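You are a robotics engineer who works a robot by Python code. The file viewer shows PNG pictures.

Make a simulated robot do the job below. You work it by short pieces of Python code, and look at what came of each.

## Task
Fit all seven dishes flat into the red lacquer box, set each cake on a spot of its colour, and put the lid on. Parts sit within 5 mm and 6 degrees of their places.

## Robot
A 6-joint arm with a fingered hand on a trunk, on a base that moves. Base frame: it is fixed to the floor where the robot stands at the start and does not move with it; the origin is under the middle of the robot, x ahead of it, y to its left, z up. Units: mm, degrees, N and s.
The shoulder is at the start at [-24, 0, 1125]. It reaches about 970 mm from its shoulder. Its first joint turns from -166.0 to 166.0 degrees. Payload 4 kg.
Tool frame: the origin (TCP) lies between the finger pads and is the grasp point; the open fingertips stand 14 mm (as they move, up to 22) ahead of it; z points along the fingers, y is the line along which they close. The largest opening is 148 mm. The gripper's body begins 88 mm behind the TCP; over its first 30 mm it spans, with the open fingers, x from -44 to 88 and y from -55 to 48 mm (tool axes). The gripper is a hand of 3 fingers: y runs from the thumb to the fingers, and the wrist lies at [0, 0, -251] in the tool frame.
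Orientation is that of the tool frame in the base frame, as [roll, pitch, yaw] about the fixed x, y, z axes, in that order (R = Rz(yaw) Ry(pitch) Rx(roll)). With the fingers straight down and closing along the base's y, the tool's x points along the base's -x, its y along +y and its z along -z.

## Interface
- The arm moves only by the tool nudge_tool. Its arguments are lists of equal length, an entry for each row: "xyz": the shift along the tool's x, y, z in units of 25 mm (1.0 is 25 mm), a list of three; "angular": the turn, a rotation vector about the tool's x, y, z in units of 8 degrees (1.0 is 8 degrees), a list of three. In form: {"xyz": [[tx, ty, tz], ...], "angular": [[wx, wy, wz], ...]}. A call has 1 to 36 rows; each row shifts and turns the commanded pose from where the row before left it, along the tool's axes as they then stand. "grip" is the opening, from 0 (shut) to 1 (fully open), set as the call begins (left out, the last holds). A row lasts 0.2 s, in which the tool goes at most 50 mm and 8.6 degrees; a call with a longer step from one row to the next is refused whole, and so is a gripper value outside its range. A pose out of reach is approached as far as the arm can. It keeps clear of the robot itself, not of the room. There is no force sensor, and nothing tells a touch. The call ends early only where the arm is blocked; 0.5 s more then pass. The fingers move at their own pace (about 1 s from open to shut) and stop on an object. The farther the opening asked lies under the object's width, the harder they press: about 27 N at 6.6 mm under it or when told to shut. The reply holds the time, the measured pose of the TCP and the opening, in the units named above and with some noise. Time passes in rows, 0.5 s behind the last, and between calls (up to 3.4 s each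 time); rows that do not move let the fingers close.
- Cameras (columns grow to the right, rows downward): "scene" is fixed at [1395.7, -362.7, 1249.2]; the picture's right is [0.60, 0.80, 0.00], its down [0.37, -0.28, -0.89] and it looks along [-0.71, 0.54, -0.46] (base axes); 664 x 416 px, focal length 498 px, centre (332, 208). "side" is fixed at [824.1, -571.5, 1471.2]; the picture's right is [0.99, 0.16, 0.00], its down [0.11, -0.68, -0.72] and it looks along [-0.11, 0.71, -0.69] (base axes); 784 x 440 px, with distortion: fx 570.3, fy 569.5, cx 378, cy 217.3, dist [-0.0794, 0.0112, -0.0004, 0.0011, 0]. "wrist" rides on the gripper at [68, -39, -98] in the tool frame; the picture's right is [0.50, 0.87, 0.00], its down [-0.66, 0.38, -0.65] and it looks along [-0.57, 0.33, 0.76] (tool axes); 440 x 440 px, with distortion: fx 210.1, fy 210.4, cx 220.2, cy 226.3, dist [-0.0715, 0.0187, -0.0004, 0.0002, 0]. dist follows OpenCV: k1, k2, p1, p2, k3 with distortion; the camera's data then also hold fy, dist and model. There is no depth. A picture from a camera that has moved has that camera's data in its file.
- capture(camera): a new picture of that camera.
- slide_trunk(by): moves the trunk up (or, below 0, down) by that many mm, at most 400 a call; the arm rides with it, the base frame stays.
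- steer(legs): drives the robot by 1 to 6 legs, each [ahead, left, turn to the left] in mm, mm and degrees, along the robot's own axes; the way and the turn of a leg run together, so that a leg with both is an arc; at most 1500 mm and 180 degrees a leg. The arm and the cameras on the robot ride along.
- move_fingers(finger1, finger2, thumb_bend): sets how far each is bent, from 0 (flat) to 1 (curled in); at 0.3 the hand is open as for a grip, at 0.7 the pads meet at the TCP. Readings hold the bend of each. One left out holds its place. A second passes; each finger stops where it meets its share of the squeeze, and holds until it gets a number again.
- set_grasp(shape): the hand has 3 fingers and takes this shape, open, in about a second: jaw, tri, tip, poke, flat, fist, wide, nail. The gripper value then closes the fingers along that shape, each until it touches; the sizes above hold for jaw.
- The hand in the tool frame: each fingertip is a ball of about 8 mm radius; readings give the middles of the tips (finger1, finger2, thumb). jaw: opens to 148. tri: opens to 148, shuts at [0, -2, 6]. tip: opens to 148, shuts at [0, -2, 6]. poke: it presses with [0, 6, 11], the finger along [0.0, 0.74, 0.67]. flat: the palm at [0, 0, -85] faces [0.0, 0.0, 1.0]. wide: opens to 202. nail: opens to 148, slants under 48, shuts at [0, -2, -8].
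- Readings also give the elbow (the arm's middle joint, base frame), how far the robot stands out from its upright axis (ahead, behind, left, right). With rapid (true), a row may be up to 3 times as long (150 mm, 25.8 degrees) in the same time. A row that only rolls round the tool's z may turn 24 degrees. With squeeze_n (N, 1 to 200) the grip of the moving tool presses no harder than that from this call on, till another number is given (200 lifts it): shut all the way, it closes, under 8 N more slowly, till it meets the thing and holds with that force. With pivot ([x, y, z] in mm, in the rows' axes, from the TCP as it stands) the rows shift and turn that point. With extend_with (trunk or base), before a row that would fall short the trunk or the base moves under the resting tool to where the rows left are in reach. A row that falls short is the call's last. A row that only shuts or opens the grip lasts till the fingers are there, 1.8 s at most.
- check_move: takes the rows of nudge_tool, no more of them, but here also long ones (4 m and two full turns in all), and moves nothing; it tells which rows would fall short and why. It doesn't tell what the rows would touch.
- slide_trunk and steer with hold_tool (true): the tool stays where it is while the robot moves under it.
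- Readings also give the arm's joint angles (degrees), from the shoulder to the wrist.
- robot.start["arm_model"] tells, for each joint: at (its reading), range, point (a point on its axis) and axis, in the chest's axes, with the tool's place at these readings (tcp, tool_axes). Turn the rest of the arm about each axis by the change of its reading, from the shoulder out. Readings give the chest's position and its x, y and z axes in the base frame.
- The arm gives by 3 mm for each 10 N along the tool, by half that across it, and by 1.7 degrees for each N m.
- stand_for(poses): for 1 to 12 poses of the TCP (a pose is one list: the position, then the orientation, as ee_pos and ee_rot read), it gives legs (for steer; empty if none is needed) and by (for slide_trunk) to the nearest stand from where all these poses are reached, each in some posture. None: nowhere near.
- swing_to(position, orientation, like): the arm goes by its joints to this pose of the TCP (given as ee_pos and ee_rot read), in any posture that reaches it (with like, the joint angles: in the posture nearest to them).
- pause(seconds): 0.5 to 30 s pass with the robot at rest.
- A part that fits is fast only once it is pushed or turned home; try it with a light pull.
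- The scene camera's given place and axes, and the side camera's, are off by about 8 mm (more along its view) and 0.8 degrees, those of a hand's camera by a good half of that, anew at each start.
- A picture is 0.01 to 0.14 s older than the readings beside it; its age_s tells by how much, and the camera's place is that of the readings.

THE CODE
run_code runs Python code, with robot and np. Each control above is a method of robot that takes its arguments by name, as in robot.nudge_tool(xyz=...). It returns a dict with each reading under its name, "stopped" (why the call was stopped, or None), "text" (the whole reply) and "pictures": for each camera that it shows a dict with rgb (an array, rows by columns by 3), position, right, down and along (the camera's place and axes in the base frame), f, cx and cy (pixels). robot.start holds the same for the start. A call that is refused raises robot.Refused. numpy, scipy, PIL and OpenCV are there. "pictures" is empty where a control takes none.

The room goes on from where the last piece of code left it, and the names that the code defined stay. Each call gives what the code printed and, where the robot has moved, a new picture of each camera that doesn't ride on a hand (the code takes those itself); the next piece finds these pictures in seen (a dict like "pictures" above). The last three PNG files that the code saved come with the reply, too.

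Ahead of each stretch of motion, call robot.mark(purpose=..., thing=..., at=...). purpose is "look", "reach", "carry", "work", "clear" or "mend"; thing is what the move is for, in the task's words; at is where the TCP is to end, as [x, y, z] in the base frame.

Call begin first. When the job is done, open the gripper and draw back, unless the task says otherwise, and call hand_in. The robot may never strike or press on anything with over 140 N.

Request:
begin()

```text
The code runs in /workdir/runs/start0.
time_s: 0.0
ee_pos: [320.1, 129.2, 1056.0]
ee_rot: [180.0, -0.1, -179.9]
opening: 147.8
shape: jaw
bend: [0.3, 0.3, 0.3]
fingertips: [[70.5, 40.6, 5.8], [-71.2, 41.4, 6.3], [-0.5, -81.7, 5.8]]
joint angles: [-22.1, -1.4, 0.0, 123.1, -3.7, 51.3, -65.7]
elbow: [51.1, 10.6, 1492.2]
trunk travel left (down, up): [-275.0, 42.0]
robot x, y, heading: [0.4, 2.0, 0.2]
stands out: [403.0, 278.0, 336.0, 260.0]
chest position: [-54.5, 0.4, 1130.2]
chest axes: [[0.9912, 0.0, -0.1322], [0.0, 1.0, 0.0], [0.1322, 0.0, 0.9912]]
at 0 s; pictures: scene, side
```

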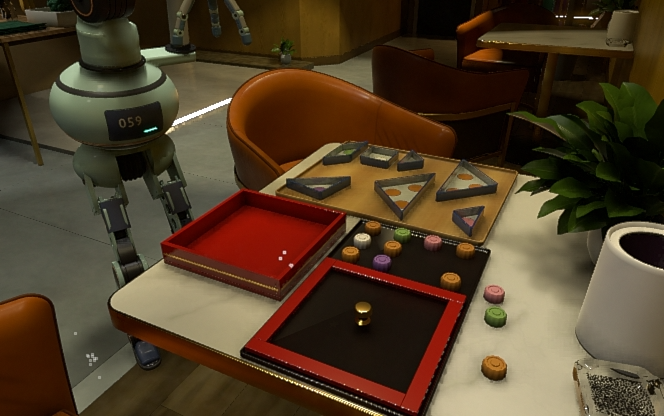

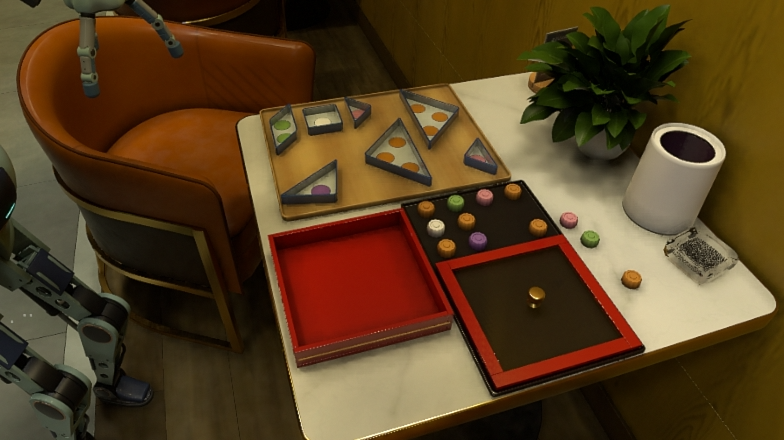

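```python
import cv2, json
from PIL import Image
print(robot.start.keys())
for k,v in robot.start['pictures'].items():
    print(k,{a:(b if a!='rgb' else b.shape) for a,b in v.items()})
print(robot.start['arm_model'])
def save(img,name,s=1,box=None):
    if box is not None:
        img=img[box[1]:box[3],box[0]:box[2]]
    im=cv2.resize(img,None,fx=s,fy=s,interpolation=cv2.INTER_CUBIC)
    Image.fromarray(im).save(name)
P=robot.start['pictures']
save(P['side']['rgb'],'a.png',4,(240,70,560,230))
save(P['scene']['rgb'],'b.png',4,(240,120,560,290))
w=robot.capture(camera='wrist')
print(w.keys())
w=w['pictures']['wrist']
print({a:(b if a!='rgb' else b.shape) for a,b in w.items()})
save(w['rgb'],'c.png',2)
```

```text
dict_keys(['stopped', 'text', 'time_s', 'ee_pos', 'ee_rot', 'opening', 'shape', 'bend', 'fingertips', 'joint angles', 'elbow', 'trunk travel left (down, up)', 'robot x, y, heading', 'stands out', 'chest position', 'chest axes', 'pictures', 'arm_model'])
scene {'position': array([1395.7, -362.7, 1249.2]), 'right': array([0.6036, 0.7973, 0.    ]), 'down': array([ 0.3684, -0.2789, -0.8868]), 'along': array([-0.7071,  0.5353, -0.4621]), 'f': 498.0, 'cx': 332.0, 'cy': 208.0, 'age_s': 0.081, 'rgb': (416, 664, 3)}
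wrist {'position': array([ 253. ,   90.2, 1153.7]), 'right': array([-0.4989,  0.8666, -0.    ]), 'down': array([0.6555, 0.3775, 0.6541]), 'along': array([ 0.5668,  0.3264, -0.7564]), 'f': 210.1, 'cx': 220.2, 'cy': 226.3, 'fy': 210.4, 'dist': array([-0.0715,  0.0187, -0.0004,  0.0002,  0.    ]), 'model': 'radial', 'age_s': 0.043, 'rgb': (440, 440, 3)}
side {'position': array([ 824.1, -571.5, 1471.2]), 'right': array([0.9878, 0.1556, 0.    ]), 'down': array([ 0.1073, -0.6816, -0.7239]), 'along': array([-0.1126,  0.715 , -0.69  ]), 'f': 570.3, 'cx': 378.0, 'cy': 217.3, 'fy': 569.5, 'dist': array([-0.0794,  0.0112, -0.0004,  0.0011,  0.    ]), 'model': 'radial', 'age_s': 0.09, 'rgb': (440, 784, 3)}
{'at': [-22.15, -1.37, 0.0, 123.06, -3.67, 51.32, -65.74], 'range': [[-164.0, 164.0], [-84.0, 118.0], [0.0, 0.0], [2.0, 147.0], [-164.0, 164.0], [-115.0, 115.0], [-172.0, 172.0]], 'point': [[30.0, 0.0, -167.5], [30.0, 0.0, 0.0], [27.5, -1.0, 112.3], [56.9, 11.0, 375.2], [162.6, 54.0, 349.5], [347.8, 129.4, 226.0], [357.1, 129.4, 156.6]], 'axis': [[0.0, 0.0, -1.0], [-0.377, 0.9262, 0.0], [0.0, 0.0, 0.0], [-0.377, 0.9262, 0.0], [0.7881, 0.3208, -0.5253], [-0.4074, 0.9116, -0.0545], [0.1323, -0.0001, -0.9912]], 'slides': [False, False, False, False, False, False, False], 'tcp': [381.0, 129.3, -22.5], 'tool_axes': [[-0.9912, 0.0, -0.1323], [0.0, 1.0, -0.0001], [0.1323, -0.0001, -0.9912]]}
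dict_keys(['stopped', 'text', 'taken', 'pictures'])
{'position': array([ 253. ,   90.2, 1153.7]), 'right': array([-0.4989,  0.8666, -0.    ]), 'down': array([0.6555, 0.3775, 0.6541]), 'along': array([ 0.5668,  0.3264, -0.7564]), 'f': 210.1, 'cx': 220.2, 'cy': 226.3, 'fy': 210.4, 'dist': array([-0.0715,  0.0187, -0.0004,  0.0002,  0.    ]), 'model': 'radial', 'age_s': 0.043, 'rgb': (440, 440, 3)}
at 0 s; pictures: a.png, b.png, c.png
```

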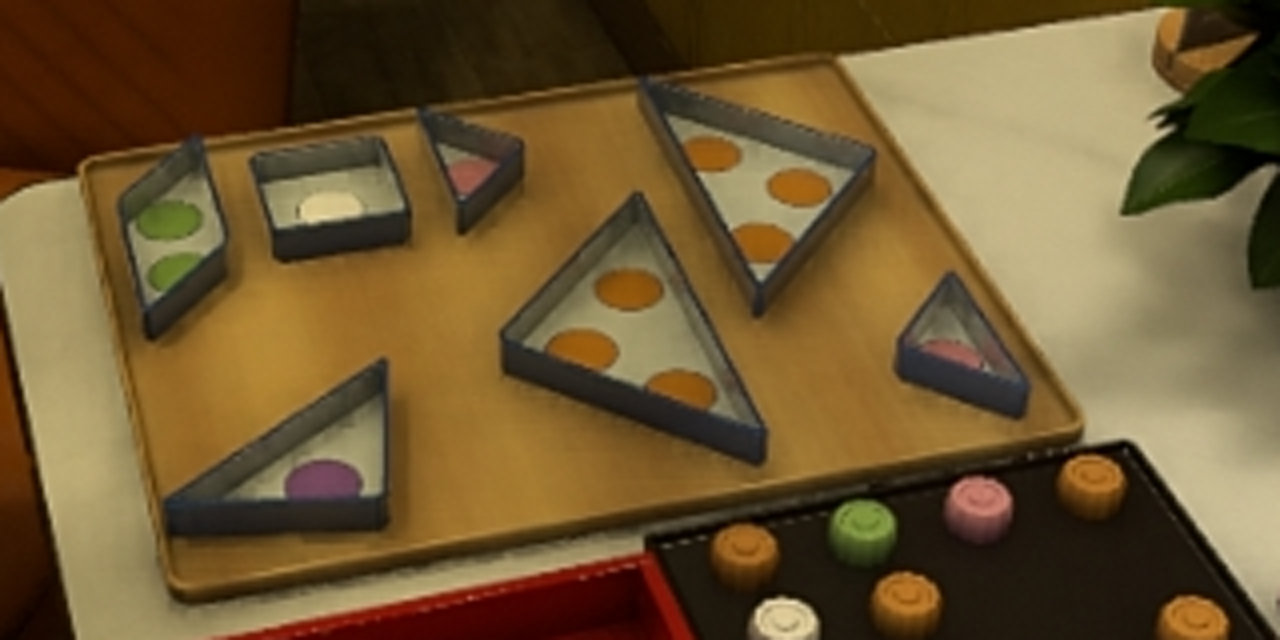

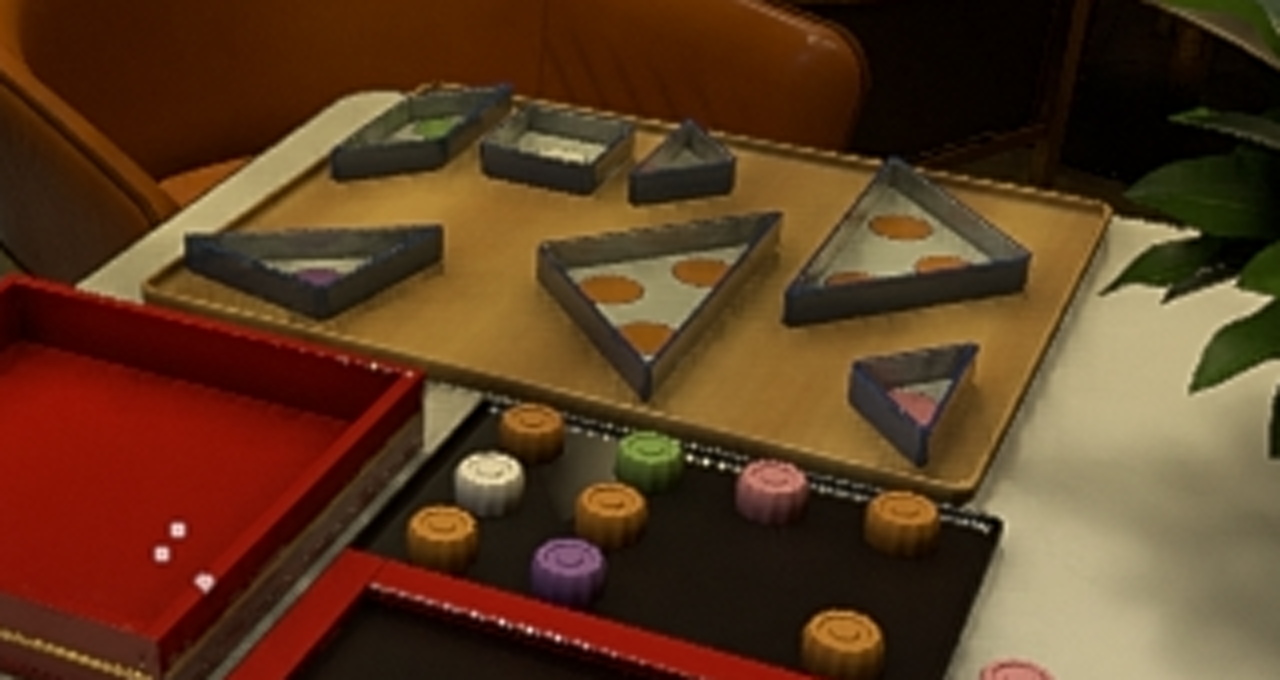

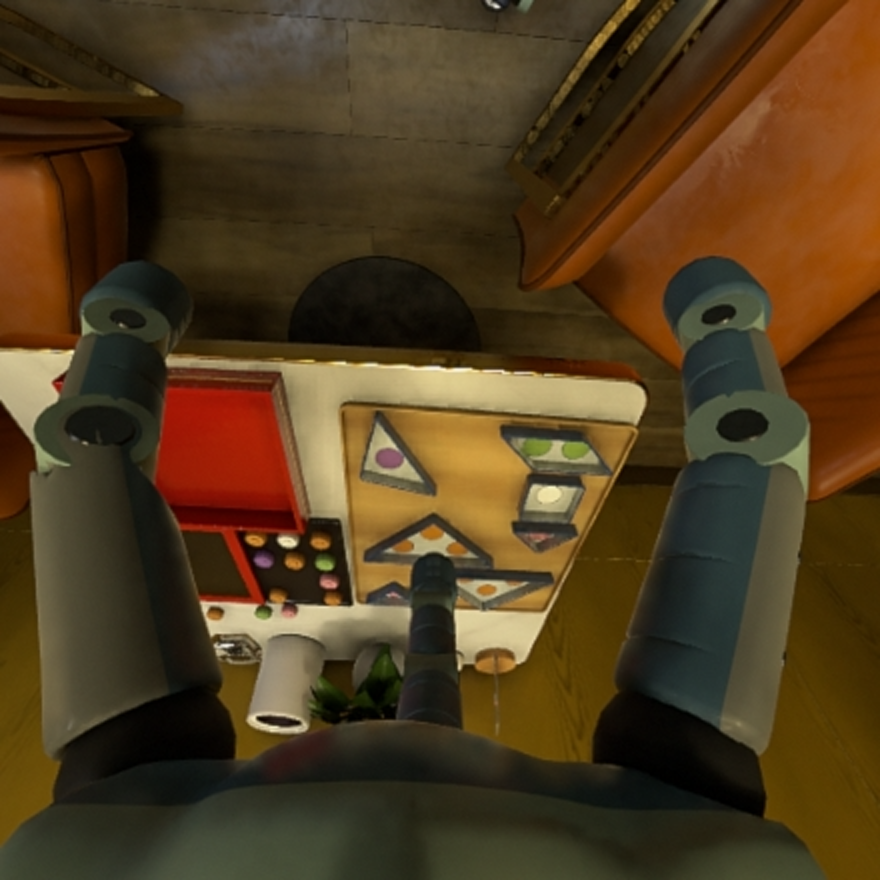

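```python
def grab(cam,n=6):
    ims=[];c=None
    for i in range(n):
        c=robot.capture(camera=cam)['pictures'][cam]
        ims.append(c['rgb'].astype(np.float32))
    c=dict(c); c['rgb']=np.clip(np.mean(ims,0)+.5,0,255).astype(np.uint8); c['f32']=np.mean(ims,0)
    return c
S0=grab('side');C0=grab('scene');W0=grab('wrist')
def zoom(c,box,s,name,gam=0.7,grid=10,pts=None,lines=None):
    img=c['rgb'] if isinstance(c,dict) else c
    im=img[box[1]:box[3],box[0]:box[2]]
    im=(255*(im/255.)**gam).astype(np.uint8)
    im=cv2.resize(im,None,fx=s,fy=s,interpolation=cv2.INTER_CUBIC)
    T=lambda p:(int(round((p[0]-box[0]+.5)*s*16-8)),int(round((p[1]-box[1]+.5)*s*16-8)))
    if grid:
        for x in range((box[0]//grid+1)*grid,box[2],grid):
            X=int((x-box[0]+.5)*s); cv2.line(im,(X,0),(X,8),(255,255,0),1)
            if (x//grid)%2==0: cv2.putText(im,str(x),(X-12,20),0,0.4,(255,255,0),1)
        for y in range((box[1]//grid+1)*grid,box[3],grid):
            Y=int((y-box[1]+.5)*s); cv2.line(im,(0,Y),(8,Y),(255,255,0),1)
            if (y//grid)%2==0: cv2.putText(im,str(y),(10,Y+4),0,0.4,(255,255,0),1)
    if pts is not None:
        for p in pts: cv2.circle(im,T(p),40,(0,255,255),1,cv2.LINE_AA,4)
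    if lines is not None:
        for l in lines:
            for a,b in zip(l[:-1],l[1:]):
                if np.all(np.abs(a)<5000) and np.all(np.abs(b)<5000): cv2.line(im,T(a),T(b),(0,255,255),1,cv2.LINE_AA,4)
    if name: Image.fromarray(im).save(name)
    return im
zoom(S0,(255,190,475,380),5,'a.png')
zoom(S0,(400,170,660,400),4,'b.png')
zoom(C0,(150,180,520,416),3,'c.png')
```

```text
at 0 s; pictures: a.png, b.png, c.png
```

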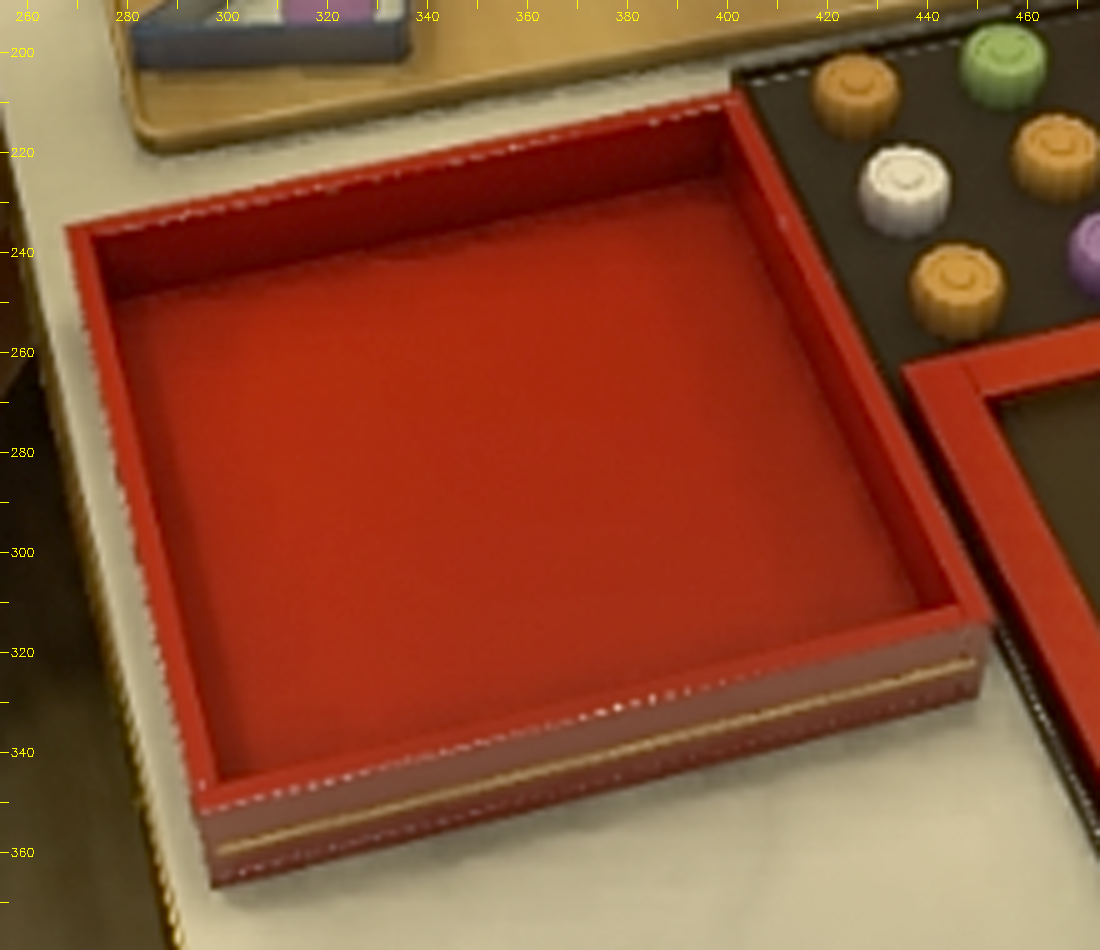

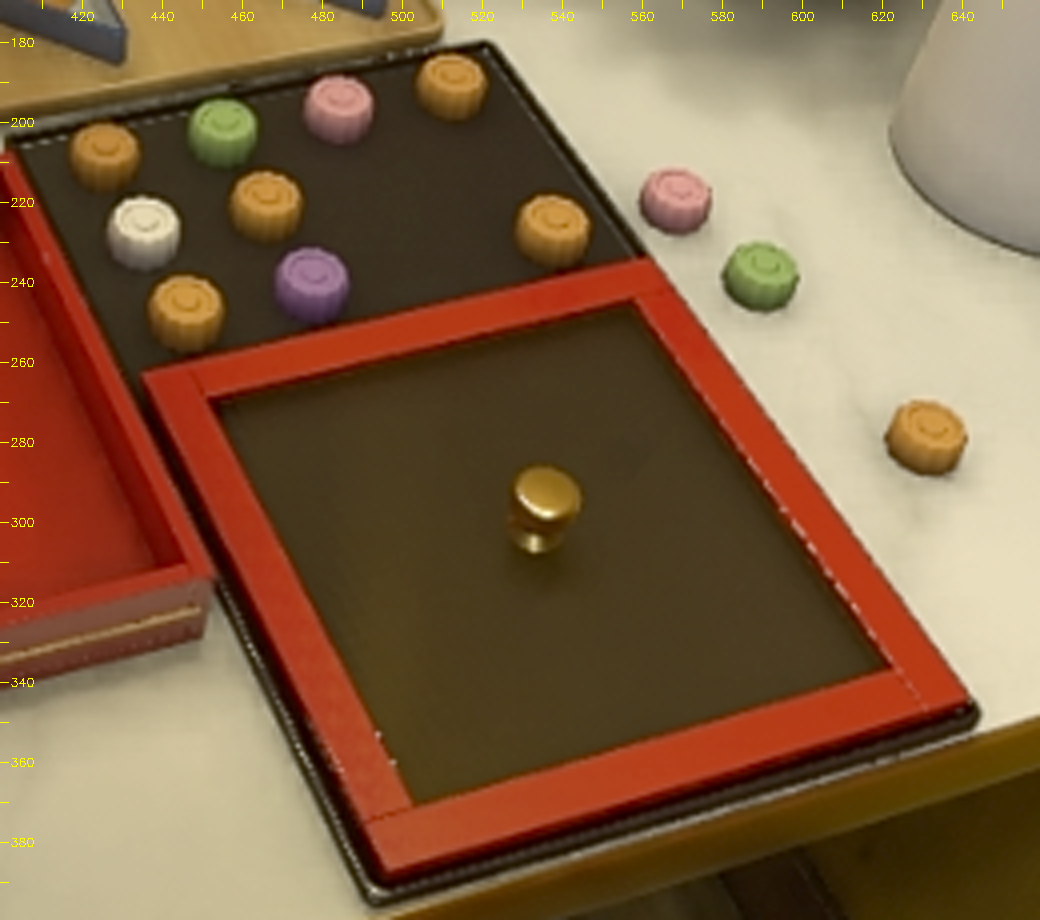

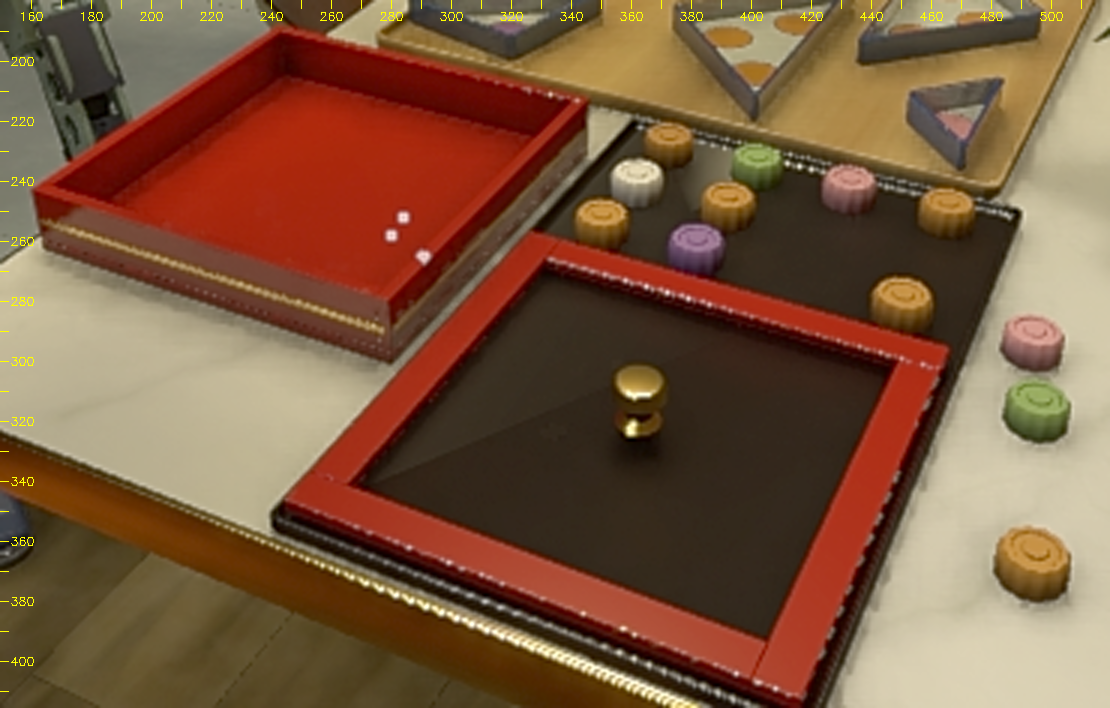

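```python
zoom(S0,(255,85,385,215),8,'a.png')
zoom(S0,(355,75,515,200),7,'b.png')
zoom(C0,(275,130,525,255),5,'c.png')
```

```text
at 0 s; pictures: a.png, b.png, c.png
```

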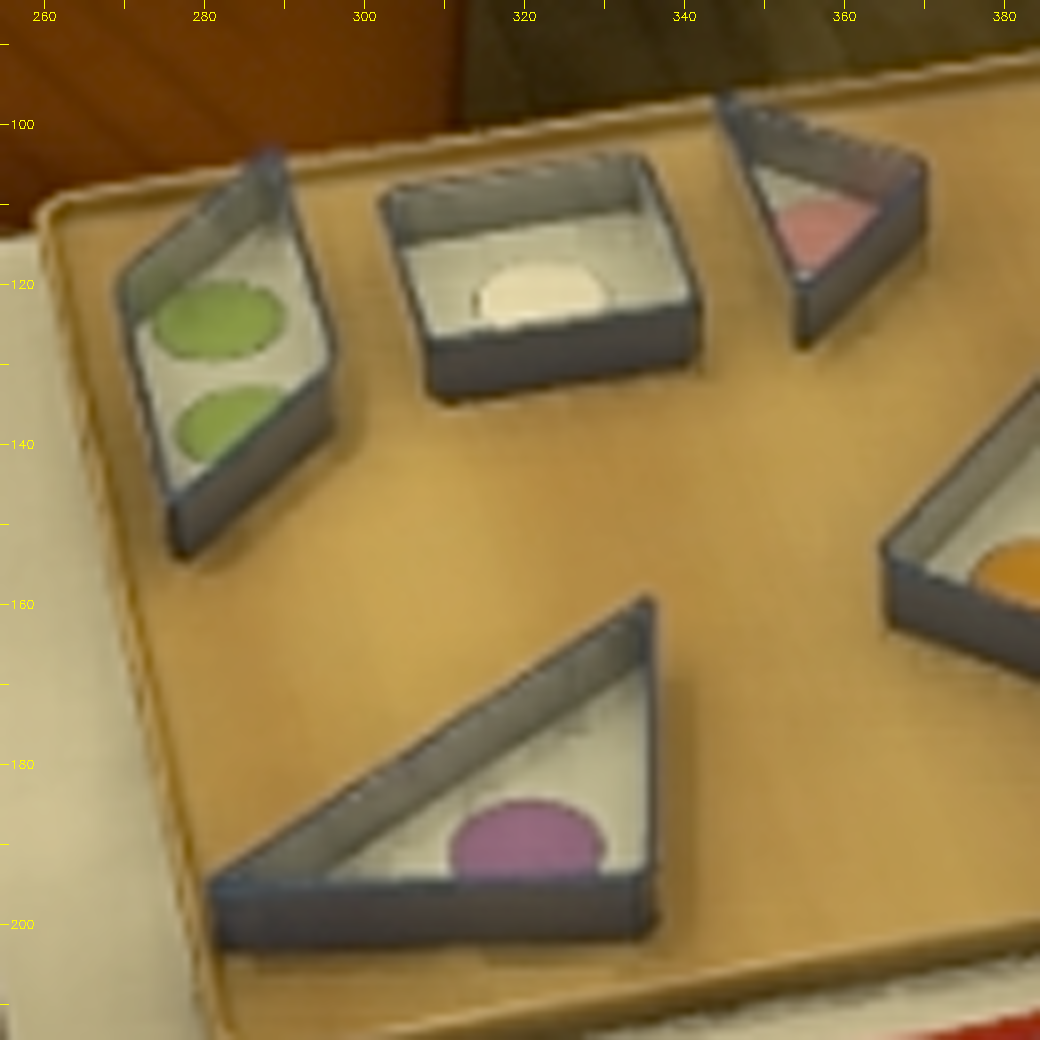

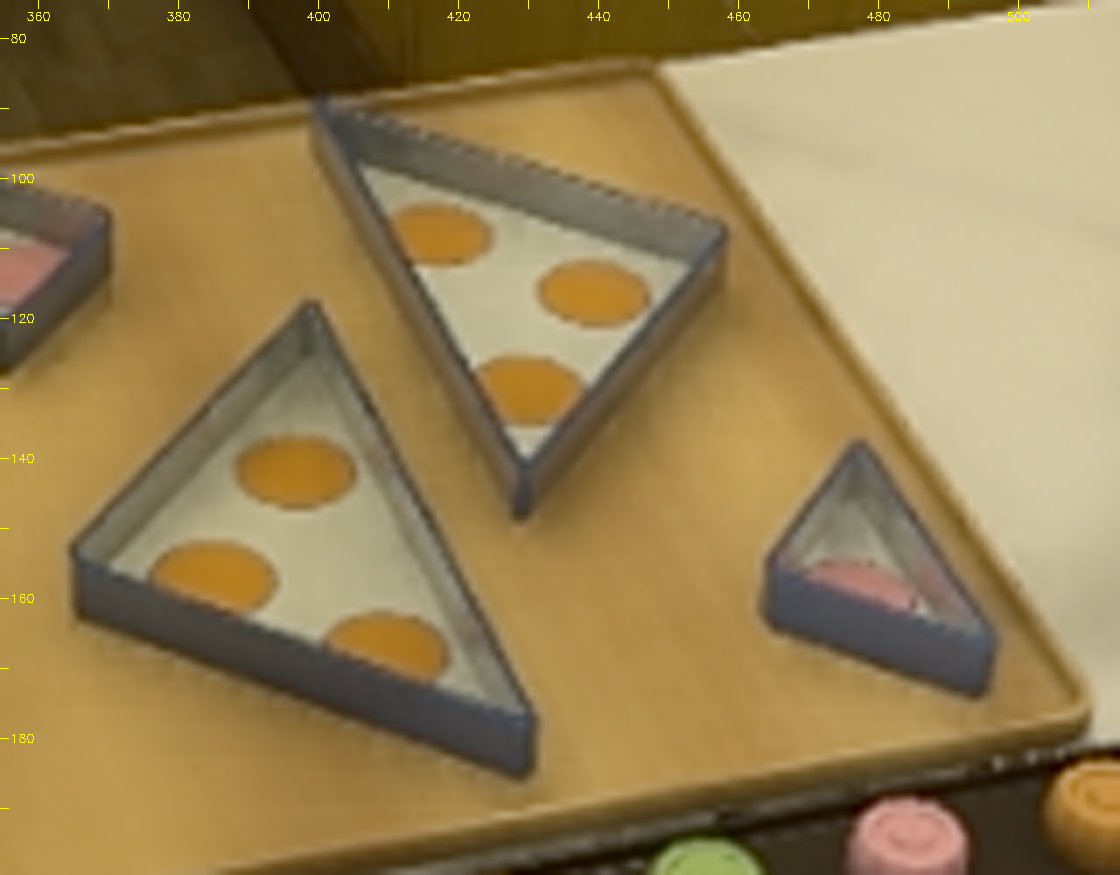

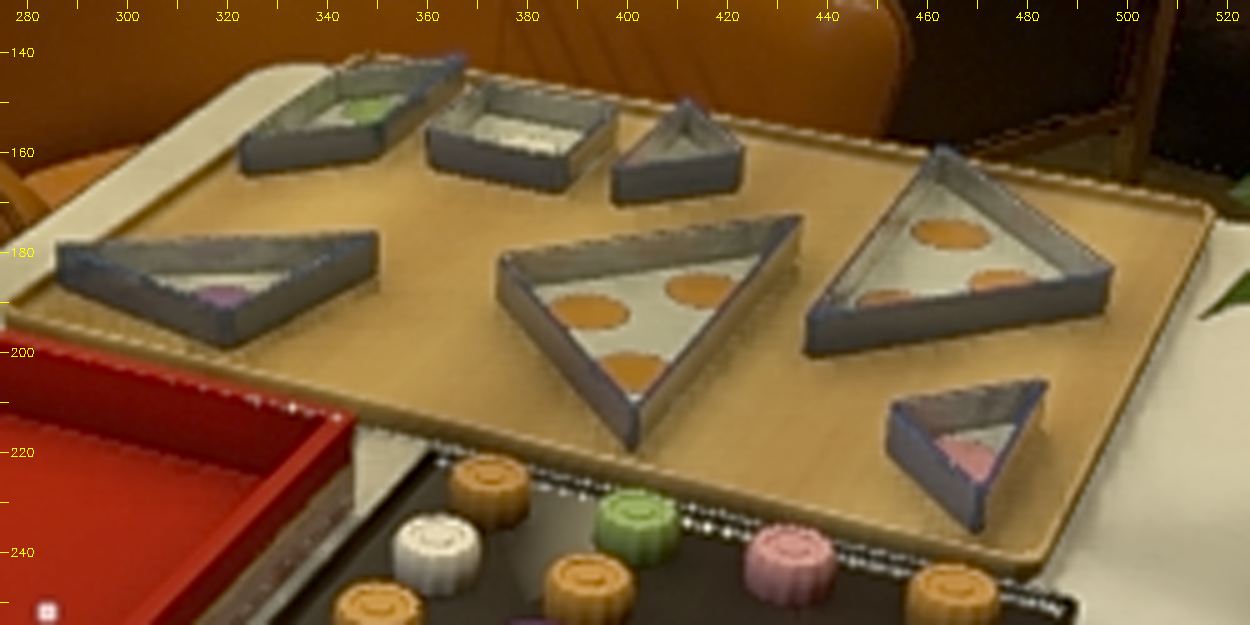

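```python
zoom(W0,(160,170,330,320),6,'a.png')
zoom(W0,(10,165,190,340),6,'b.png')
```

```text
at 0 s; pictures: a.png, b.png
```

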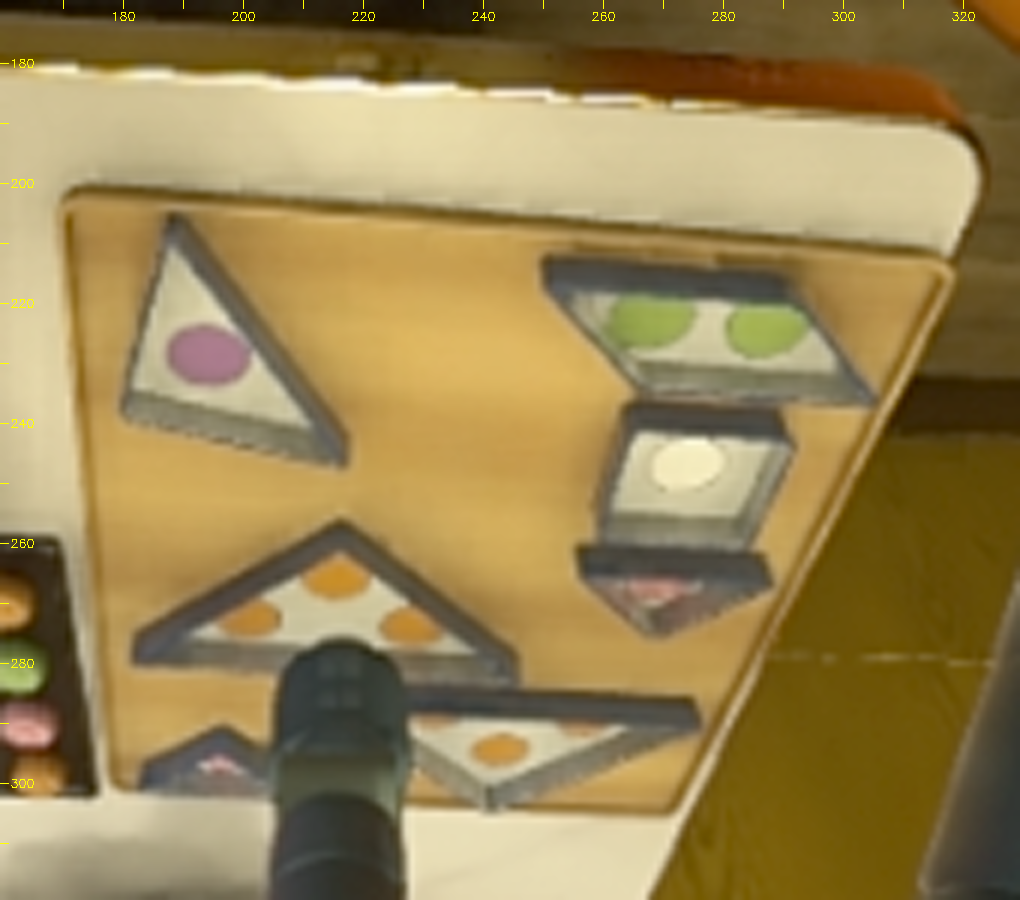

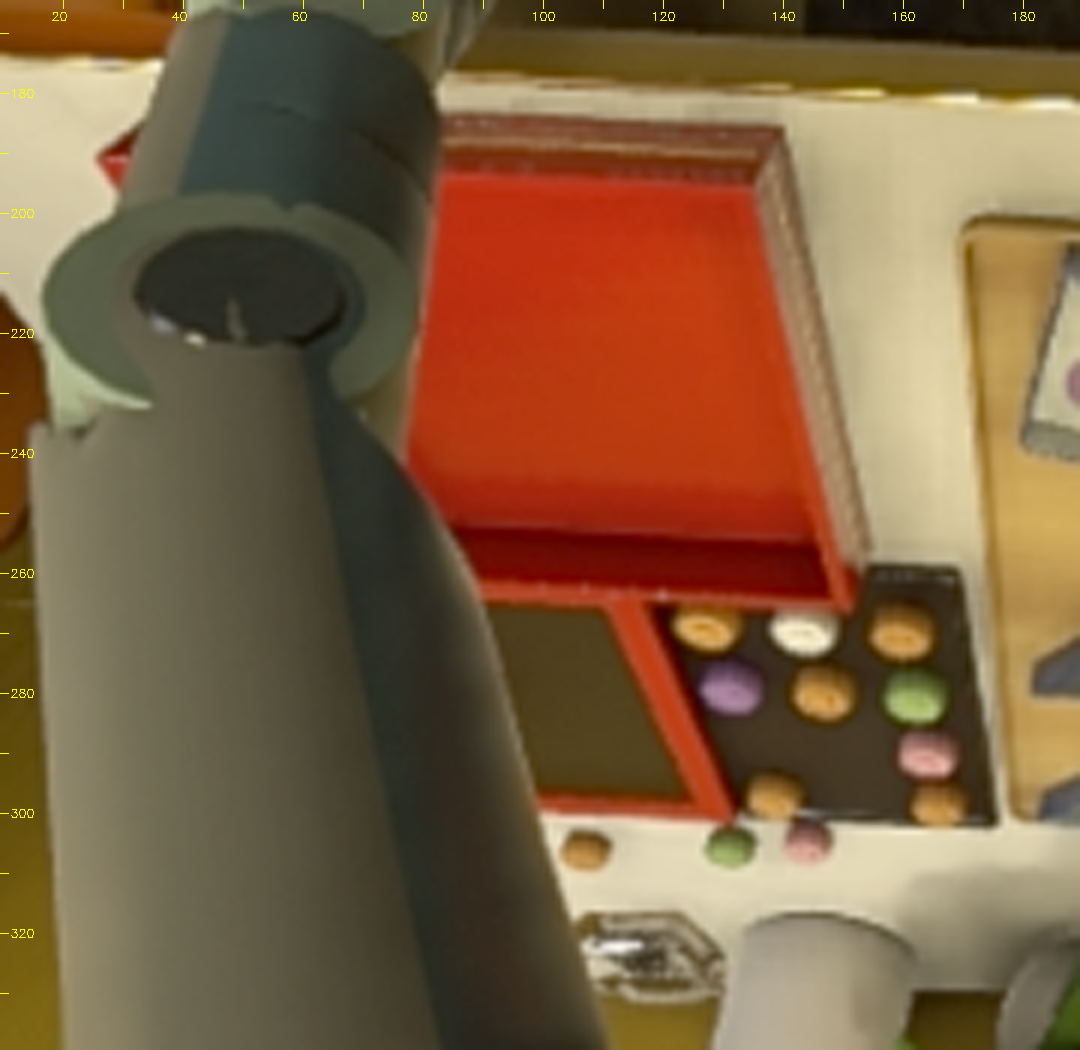

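```python
from scipy.spatial.transform import Rotation as Rot
from scipy.optimize import least_squares
np.set_printoptions(precision=1,suppress=True,linewidth=160)
def camR(c):
    R=np.array([c['right'],c['down'],c['along']],float).T
    U,_,Vt=np.linalg.svd(R); return U@Vt
def adj(c,d):
    # d: shift (cam axes) 3, rot (cam axes, deg) 3
    R=camR(c); c2=dict(c); c2['position']=c['position']+R@d[:3]
    R2=R@Rot.from_rotvec(np.radians(d[3:6])).as_matrix()
    c2['right'],c2['down'],c2['along']=R2.T; return c2
def proj(c,X):
    X=np.asarray(X,float); q=(X-c['position'])@camR(c)
    z=np.maximum(q[...,2],1e-3); x=q[...,0]/z;y=q[...,1]/z
    if 'dist' in c:
        k1,k2,p1,p2,k3=c['dist']; r2=x*x+y*y; g=1+k1*r2+k2*r2*r2+k3*r2**3
        x,y=x*g+2*p1*x*y+p2*(r2+2*x*x), y*g+p1*(r2+2*y*y)+2*p2*x*y
    return np.stack([c['f']*x+c['cx'],c.get('fy',c['f'])*y+c['cy']],-1)
def ray(c,p):
    p=np.asarray(p,float); xd=(p[...,0]-c['cx'])/c['f']; yd=(p[...,1]-c['cy'])/c.get('fy',c['f']); x,y=xd,yd
    if 'dist' in c:
        k1,k2,p1,p2,k3=c['dist']
        for i in range(20):
            r2=x*x+y*y; g=1+k1*r2+k2*r2*r2+k3*r2**3
            x,y=(xd-2*p1*x*y-p2*(r2+2*x*x))/g,(yd-p1*(r2+2*y*y)-2*p2*x*y)/g
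    d=np.stack([x,y,np.ones_like(x)],-1)@camR(c).T
    return d/np.linalg.norm(d,axis=-1,keepdims=True)
def onz(c,p,z):
    d=ray(c,p); return c['position']+d*((z-c['position'][2])/d[...,2])[...,None]
def Z(b,s): return lambda x,y:np.array([b[0]+x/s-.5,b[1]+y/s-.5])
sa=Z((255,85),8);sb=Z((355,75),7);cc=Z((275,130),5);sx=Z((255,190),5);cx_=Z((150,180),3);wa=Z((160,170),6);wb=Z((10,165),6);sl=Z((400,170),4)
obs={
'P0':dict(s=sa(275,145),c=cc(465,57),w=wa(878,404)),'P1':dict(s=sa(118,278),c=cc(345,70),w=wa(797,300)),'P2':dict(s=sa(172,508),c=cc(240,140),w=wa(543,287)),'P3':dict(s=sa(335,365),c=cc(383,125),w=wa(640,397)),
'Q0':dict(s=sa(380,192),c=cc(485,82),w=wa(795,440)),'Q1':dict(s=sa(428,343),c=cc(427,128),w=wa(620,432)),'Q2':dict(s=sa(703,300),c=cc(568,158)),'Q3':dict(s=sa(640,152),c=cc(618,103)),
'SA0':dict(s=sa(928,165),c=cc(745,150),w=wa(660,640)),'SA1':dict(s=sa(718,92),c=cc(687,98),w=wa(773,585)),'SA2':dict(s=sa(800,288),c=cc(612,172),w=wa(580,575)),
'M0':dict(s=sa(655,877),c=cc(228,312),w=wa(121,415)),'M1':dict(s=sa(650,595),c=cc(377,233),w=wa(346,468)),'M2':dict(s=sa(208,885),c=cc(57,245),w=wa(168,228)),
'LA0':dict(s=sb(70,550),c=cc(498,258),w=wa(340,545)),'LA1':dict(s=sb(535,718),c=cc(635,412),w=wa(132,662)),'LA2':dict(s=sb(310,298),c=cc(802,216),w=wa(520,683)),
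'LB0':dict(s=sb(728,230),c=cc(1113,270),w=wa(490,812)),'LB1':dict(s=sb(315,98),c=cc(940,147),w=wa(703,725)),'LB2':dict(s=sb(522,478),c=cc(806,320)),
'SB0':dict(s=sb(765,565),c=cc(888,407),w=wa(222,750)),'SB1':dict(s=sb(995,640),c=cc(980,495),w=wa(140,790)),'SB2':dict(s=sb(858,438),c=cc(1047,381)),
'B0':dict(s=sx(67,228),c=cx_(280,28),w=wb(760,176)),'B1':dict(s=sx(197,812),c=cx_(33,192),w=wb(97,158)),'B2':dict(s=sx(992,620),c=cx_(390,300)),'B3':dict(s=sx(742,88),c=cx_(588,100),w=wb(850,612)),
'Bb1':dict(s=sx(212,888),c=cx_(43,247)),'Bb2':dict(s=sx(978,696),c=cx_(392,362)),
'Bf0':dict(s=sx(108,302),c=cx_(285,74)),
'L0':dict(s=sl(142,373),c=cx_(533,232)),'L1':dict(s=sl(388,872),c=cx_(284,500)),'L2':dict(s=sl(970,700),c=cx_(803,700)),'L3':dict(s=sl(650,257),c=cx_(948,347),w=wb(733,820)),
'knob':dict(s=sl(547,490),c=cx_(640,380)),
'o1':dict(s=sl(105,143),c=cx_(669,135),w=wb(900,637)),'g1':dict(s=sl(223,119),c=cx_(757,155),w=wb(914,702)),'p1':dict(s=sl(339,96),c=cx_(849,178),w=wb(927,760)),'o2':dict(s=sl(452,75),c=cx_(947,202),w=wb(937,808)),
'w1':dict(s=sl(144,218),c=cx_(637,172),w=wb(802,636)),'o3':dict(s=sl(267,193),c=cx_(728,196),w=wb(822,697)),'o4':dict(s=sl(186,298),c=cx_(602,212),w=wb(704,630)),'v1':dict(s=sl(312,271),c=cx_(696,238),w=wb(729,693)),
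'o5':dict(s=sl(554,217),c=cx_(903,292),w=wb(772,800)),'p2':dict(s=sl(678,190),c=cx_(1034,332),w=wb(806,846)),'g2':dict(s=sl(763,263),c=cx_(1038,398),w=wb(728,851)),'o6':dict(s=sl(929,425),c=cx_(1034,551),w=wb(583,855)),
}
cams0=dict(s=S0,c=C0,w=W0)
def tri(cs,ps):
    A=np.zeros((3,3));b=np.zeros(3)
    for c,p in zip(cs,ps):
        d=ray(c,p);M=np.eye(3)-np.outer(d,d);A+=M;b+=M@c['position']
    return np.linalg.solve(A,b)
names=list(obs)
X0=np.array([tri([cams0[k] for k in obs[n]],list(obs[n].values())) for n in names])
dish_idx=[i for i,n in enumerate(names) if n[0] in 'PQSM' or n[:2] in('LA','LB')]
box_idx=[names.index(n) for n in('B0','B1','B2','B3')]
def res(v):
    cs={k:adj(cams0[k],v[6*i:6*i+6]) for i,k in enumerate('scw')}
    X=v[18:].reshape(-1,3); r=[]
    for k in 'scw':
        ii=[i for i,n in enumerate(names) if k in obs[n]]
        r.append(((proj(cs[k],X[ii])-np.array([obs[names[i]][k] for i in ii]))/.6).ravel())
    r.append(v[:18]/np.array([5,5,8,.5,.5,.5]*2+[3,3,4,.3,.3,.3]))
    r.append((X[dish_idx,2]-X[dish_idx,2].mean())/.3); r.append((X[box_idx,2]-X[box_idx,2].mean())/.3)
    return np.concatenate(r)
o=least_squares(res,np.r_[np.zeros(18),X0.ravel()],loss='soft_l1')
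print(o.cost,np.round(o.x[:18].reshape(3,6),2).tolist())
PT=dict(zip(names,o.x[18:].reshape(-1,3)))
for n in names: print(n,PT[n])
for pre,k in (('P',4),('Q',4),('SA',3),('SB',3),('M',3),('LA',3),('LB',3),('B',4),('L',4)):
    p=np.array([PT[pre+str(i)] for i in range(k)]); e=np.roll(p,-1,0)-p
    print(pre,np.linalg.norm(e,axis=1),np.degrees(np.arctan2(e[:,1],e[:,0])))
cal0=o.x[:18].reshape(3,6).copy()
```

```text
34.19117056347293 [[2.7, 0.3, 4.11, -0.45, 0.18, -0.54], [-1.7, 7.79, 4.29, -0.7, 0.28, 0.32], [0.47, 1.03, -5.6, -0.46, 0.01, -0.09]]
P0 [464.3 467.7 773.9]
P1 [440.6 399.3 773.9]
P2 [483.9 304.3 773.9]
P3 [509.5 372.6 773.9]
Q0 [498.8 451.  773.9]
Q1 [531.2 382.9 774. ]
Q2 [597.3 415.6 773.9]
Q3 [564.6 482.1 773.9]
SA0 [643.9 490.5 773.9]
SA1 [580.4 514.7 774. ]
SA2 [621.2 423.8 773.9]
M0 [632.8 188.2 773.9]
M1 [610.3 288.1 774. ]
M2 [532.8 166.9 773.9]
LA0 [662.2 314.1 773.9]
LA1 [799.1 263.9 773.9]
LA2 [712.8 453.3 773.9]
LB0 [836.5 515.6 773.9]
LB1 [698.3 568.2 773.9]
LB2 [785.9 374.3 773.9]
SB0 [857.1 343.8 773.9]
SB1 [921.9 319.9 773.9]
SB2 [881.6 410.2 773.9]
B0 [545.9  53.4 788.8]
B1 [ 649.  -159.2  789. ]
B2 [860.6 -55.8 789. ]
B3 [758.8 156.4 789.1]
Bb1 [ 649.4 -160.2  751.6]
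Bb2 [860.4 -56.6 750.8]
Bf0 [558.8  47.6 759.6]
L0 [825.8  60.4 764.5]
L1 [ 929.5 -155.3  766.5]
L2 [1142.8  -49.6  763.9]
L3 [1038.7  162.4  765.9]
knob [983.8   4.4 788.7]
o1 [796.9 189.7 769.6]
g1 [848.6 215.3 769.7]
p1 [900.7 240.8 769.3]
o2 [953.1 266.3 768.4]
w1 [818.9 144.5 770.3]
o3 [870.9 170.1 769.2]
o4 [840.5  99.4 770.6]
v1 [892.4 124.8 769.8]
o5 [996.8 176.7 769.3]
p2 [1055.2  211.8  762.1]
g2 [1088.7  169.6  762.8]
o6 [1148.4   86.2  761.8]
P [ 72.3 104.4  72.9 105.2] [-109.1  -65.5   69.5  115.5]
Q [75.4 73.8 74.1 72.8] [ -64.6   26.3  116.2 -154.7]
SA [67.9 99.6 70.5] [159.2 -65.8  71.2]
SB [69.1 99.  70.8] [ -20.3  114.  -110.3]
M [102.4 143.8 102.2] [ 102.7 -122.6   12. ]
LA [145.8 208.1 148.1] [ -20.1  114.5 -110. ]
LB [147.9 212.8 150.1] [159.2 -65.7  70.3]
B [236.3 235.5 235.3 236.6] [ -64.1   26.1  115.6 -154.2]
L [239.3 238.  236.2 236.1] [ -64.3   26.4  116.1 -154.4]
at 0 s; pictures: none, as the robot has not moved
```

```python
TH=np.radians(26.0); U=np.array([np.cos(TH),np.sin(TH),0]);V=np.array([-np.sin(TH),np.cos(TH),0])
def uv(p): p=np.asarray(p); return np.stack([p[...,0]*U[0]+p[...,1]*U[1],p[...,0]*V[0]+p[...,1]*V[1]],-1)
for n in names: print(n,uv(PT[n]),end='; ')
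print()
def sf(pts,yaw=206):
    r=robot.stand_for(poses=[[float(a) for a in p]+[180,0,yaw-360] for p in pts]); return r['text']
dishes=[[470,390,770],[550,430,770],[615,480,770],[590,215,770],[725,345,770],[775,490,770],[885,360,770],[600,30,770],[670,-100,770],[800,-30,770],[740,100,770]]
print(sf(dishes))
print(sf([[1148,86,755],[1088,170,755],[1055,211,755],[953,266,760],[600,30,770],[670,-100,770],[984,4,780]]))
print(sf([[1148,86,755],[1088,170,755],[470,390,770],[775,490,770],[600,30,770],[670,-100,770],[984,4,780]]))
zoom(C0,(0,0,300,416),3,'a.png')
zoom(S0,(0,0,300,440),3,'b.png')
```

```text
P0 [622.3 216.8]; P1 [571.  165.8]; P2 [568.3  61.4]; P3 [621.3 111.6]; Q0 [646.  186.7]; Q1 [645.2 111.3]; Q2 [719.  111.7]; Q3 [718.8 185.8]; SA0 [793.8 158.6]; SA1 [747.3 208.1]; SA2 [744.1 108.6]; M0 [ 651.2 -108.3]; M1 [674.8  -8.6]; M2 [552.1 -83.6]; LA0 [732.9  -8. ]; LA1 [ 833.9 -113.1]; LA2 [839.4  95. ]; LB0 [977.8  96.7]; LB1 [876.7 204.6]; LB2 [870.4  -8.1]; SB0 [921.1 -66.7]; SB1 [ 968.8 -116.7]; SB2 [972.2 -17.8]; B0 [ 514.  -191.3]; B1 [ 513.5 -427.6]; B2 [ 749.  -427.4]; B3 [ 750.6 -192.1]; Bb1 [ 513.5 -428.7]; Bb2 [ 748.5 -428.1]; Bf0 [ 523.1 -202.1]; L0 [ 768.7 -307.7]; L1 [ 767.4 -547. ]; L2 [1005.4 -545.5]; L3 [1004.8 -309.3]; knob [ 886.2 -427.3]; o1 [ 799.4 -178.8]; g1 [ 857.1 -178.5]; p1 [ 915.1 -178.4]; o2 [ 973.4 -178.5]; w1 [ 799.3 -229.1]; o3 [ 857.3 -228.8]; o4 [ 799.  -279.1]; v1 [ 856.8 -279. ]; o5 [ 973.4 -278.1]; p2 [1041.3 -272.2]; g2 [1052.9 -324.8]; o6 [1069.9 -425.9]; 
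legs: [[300.0, 0.0, 0.0], [0.0, 0.0, -90.0]]
by: 0.0
legs: None
by: None
legs: None
by: None
at 0 s; pictures: scene, side, a.png, b.png
```

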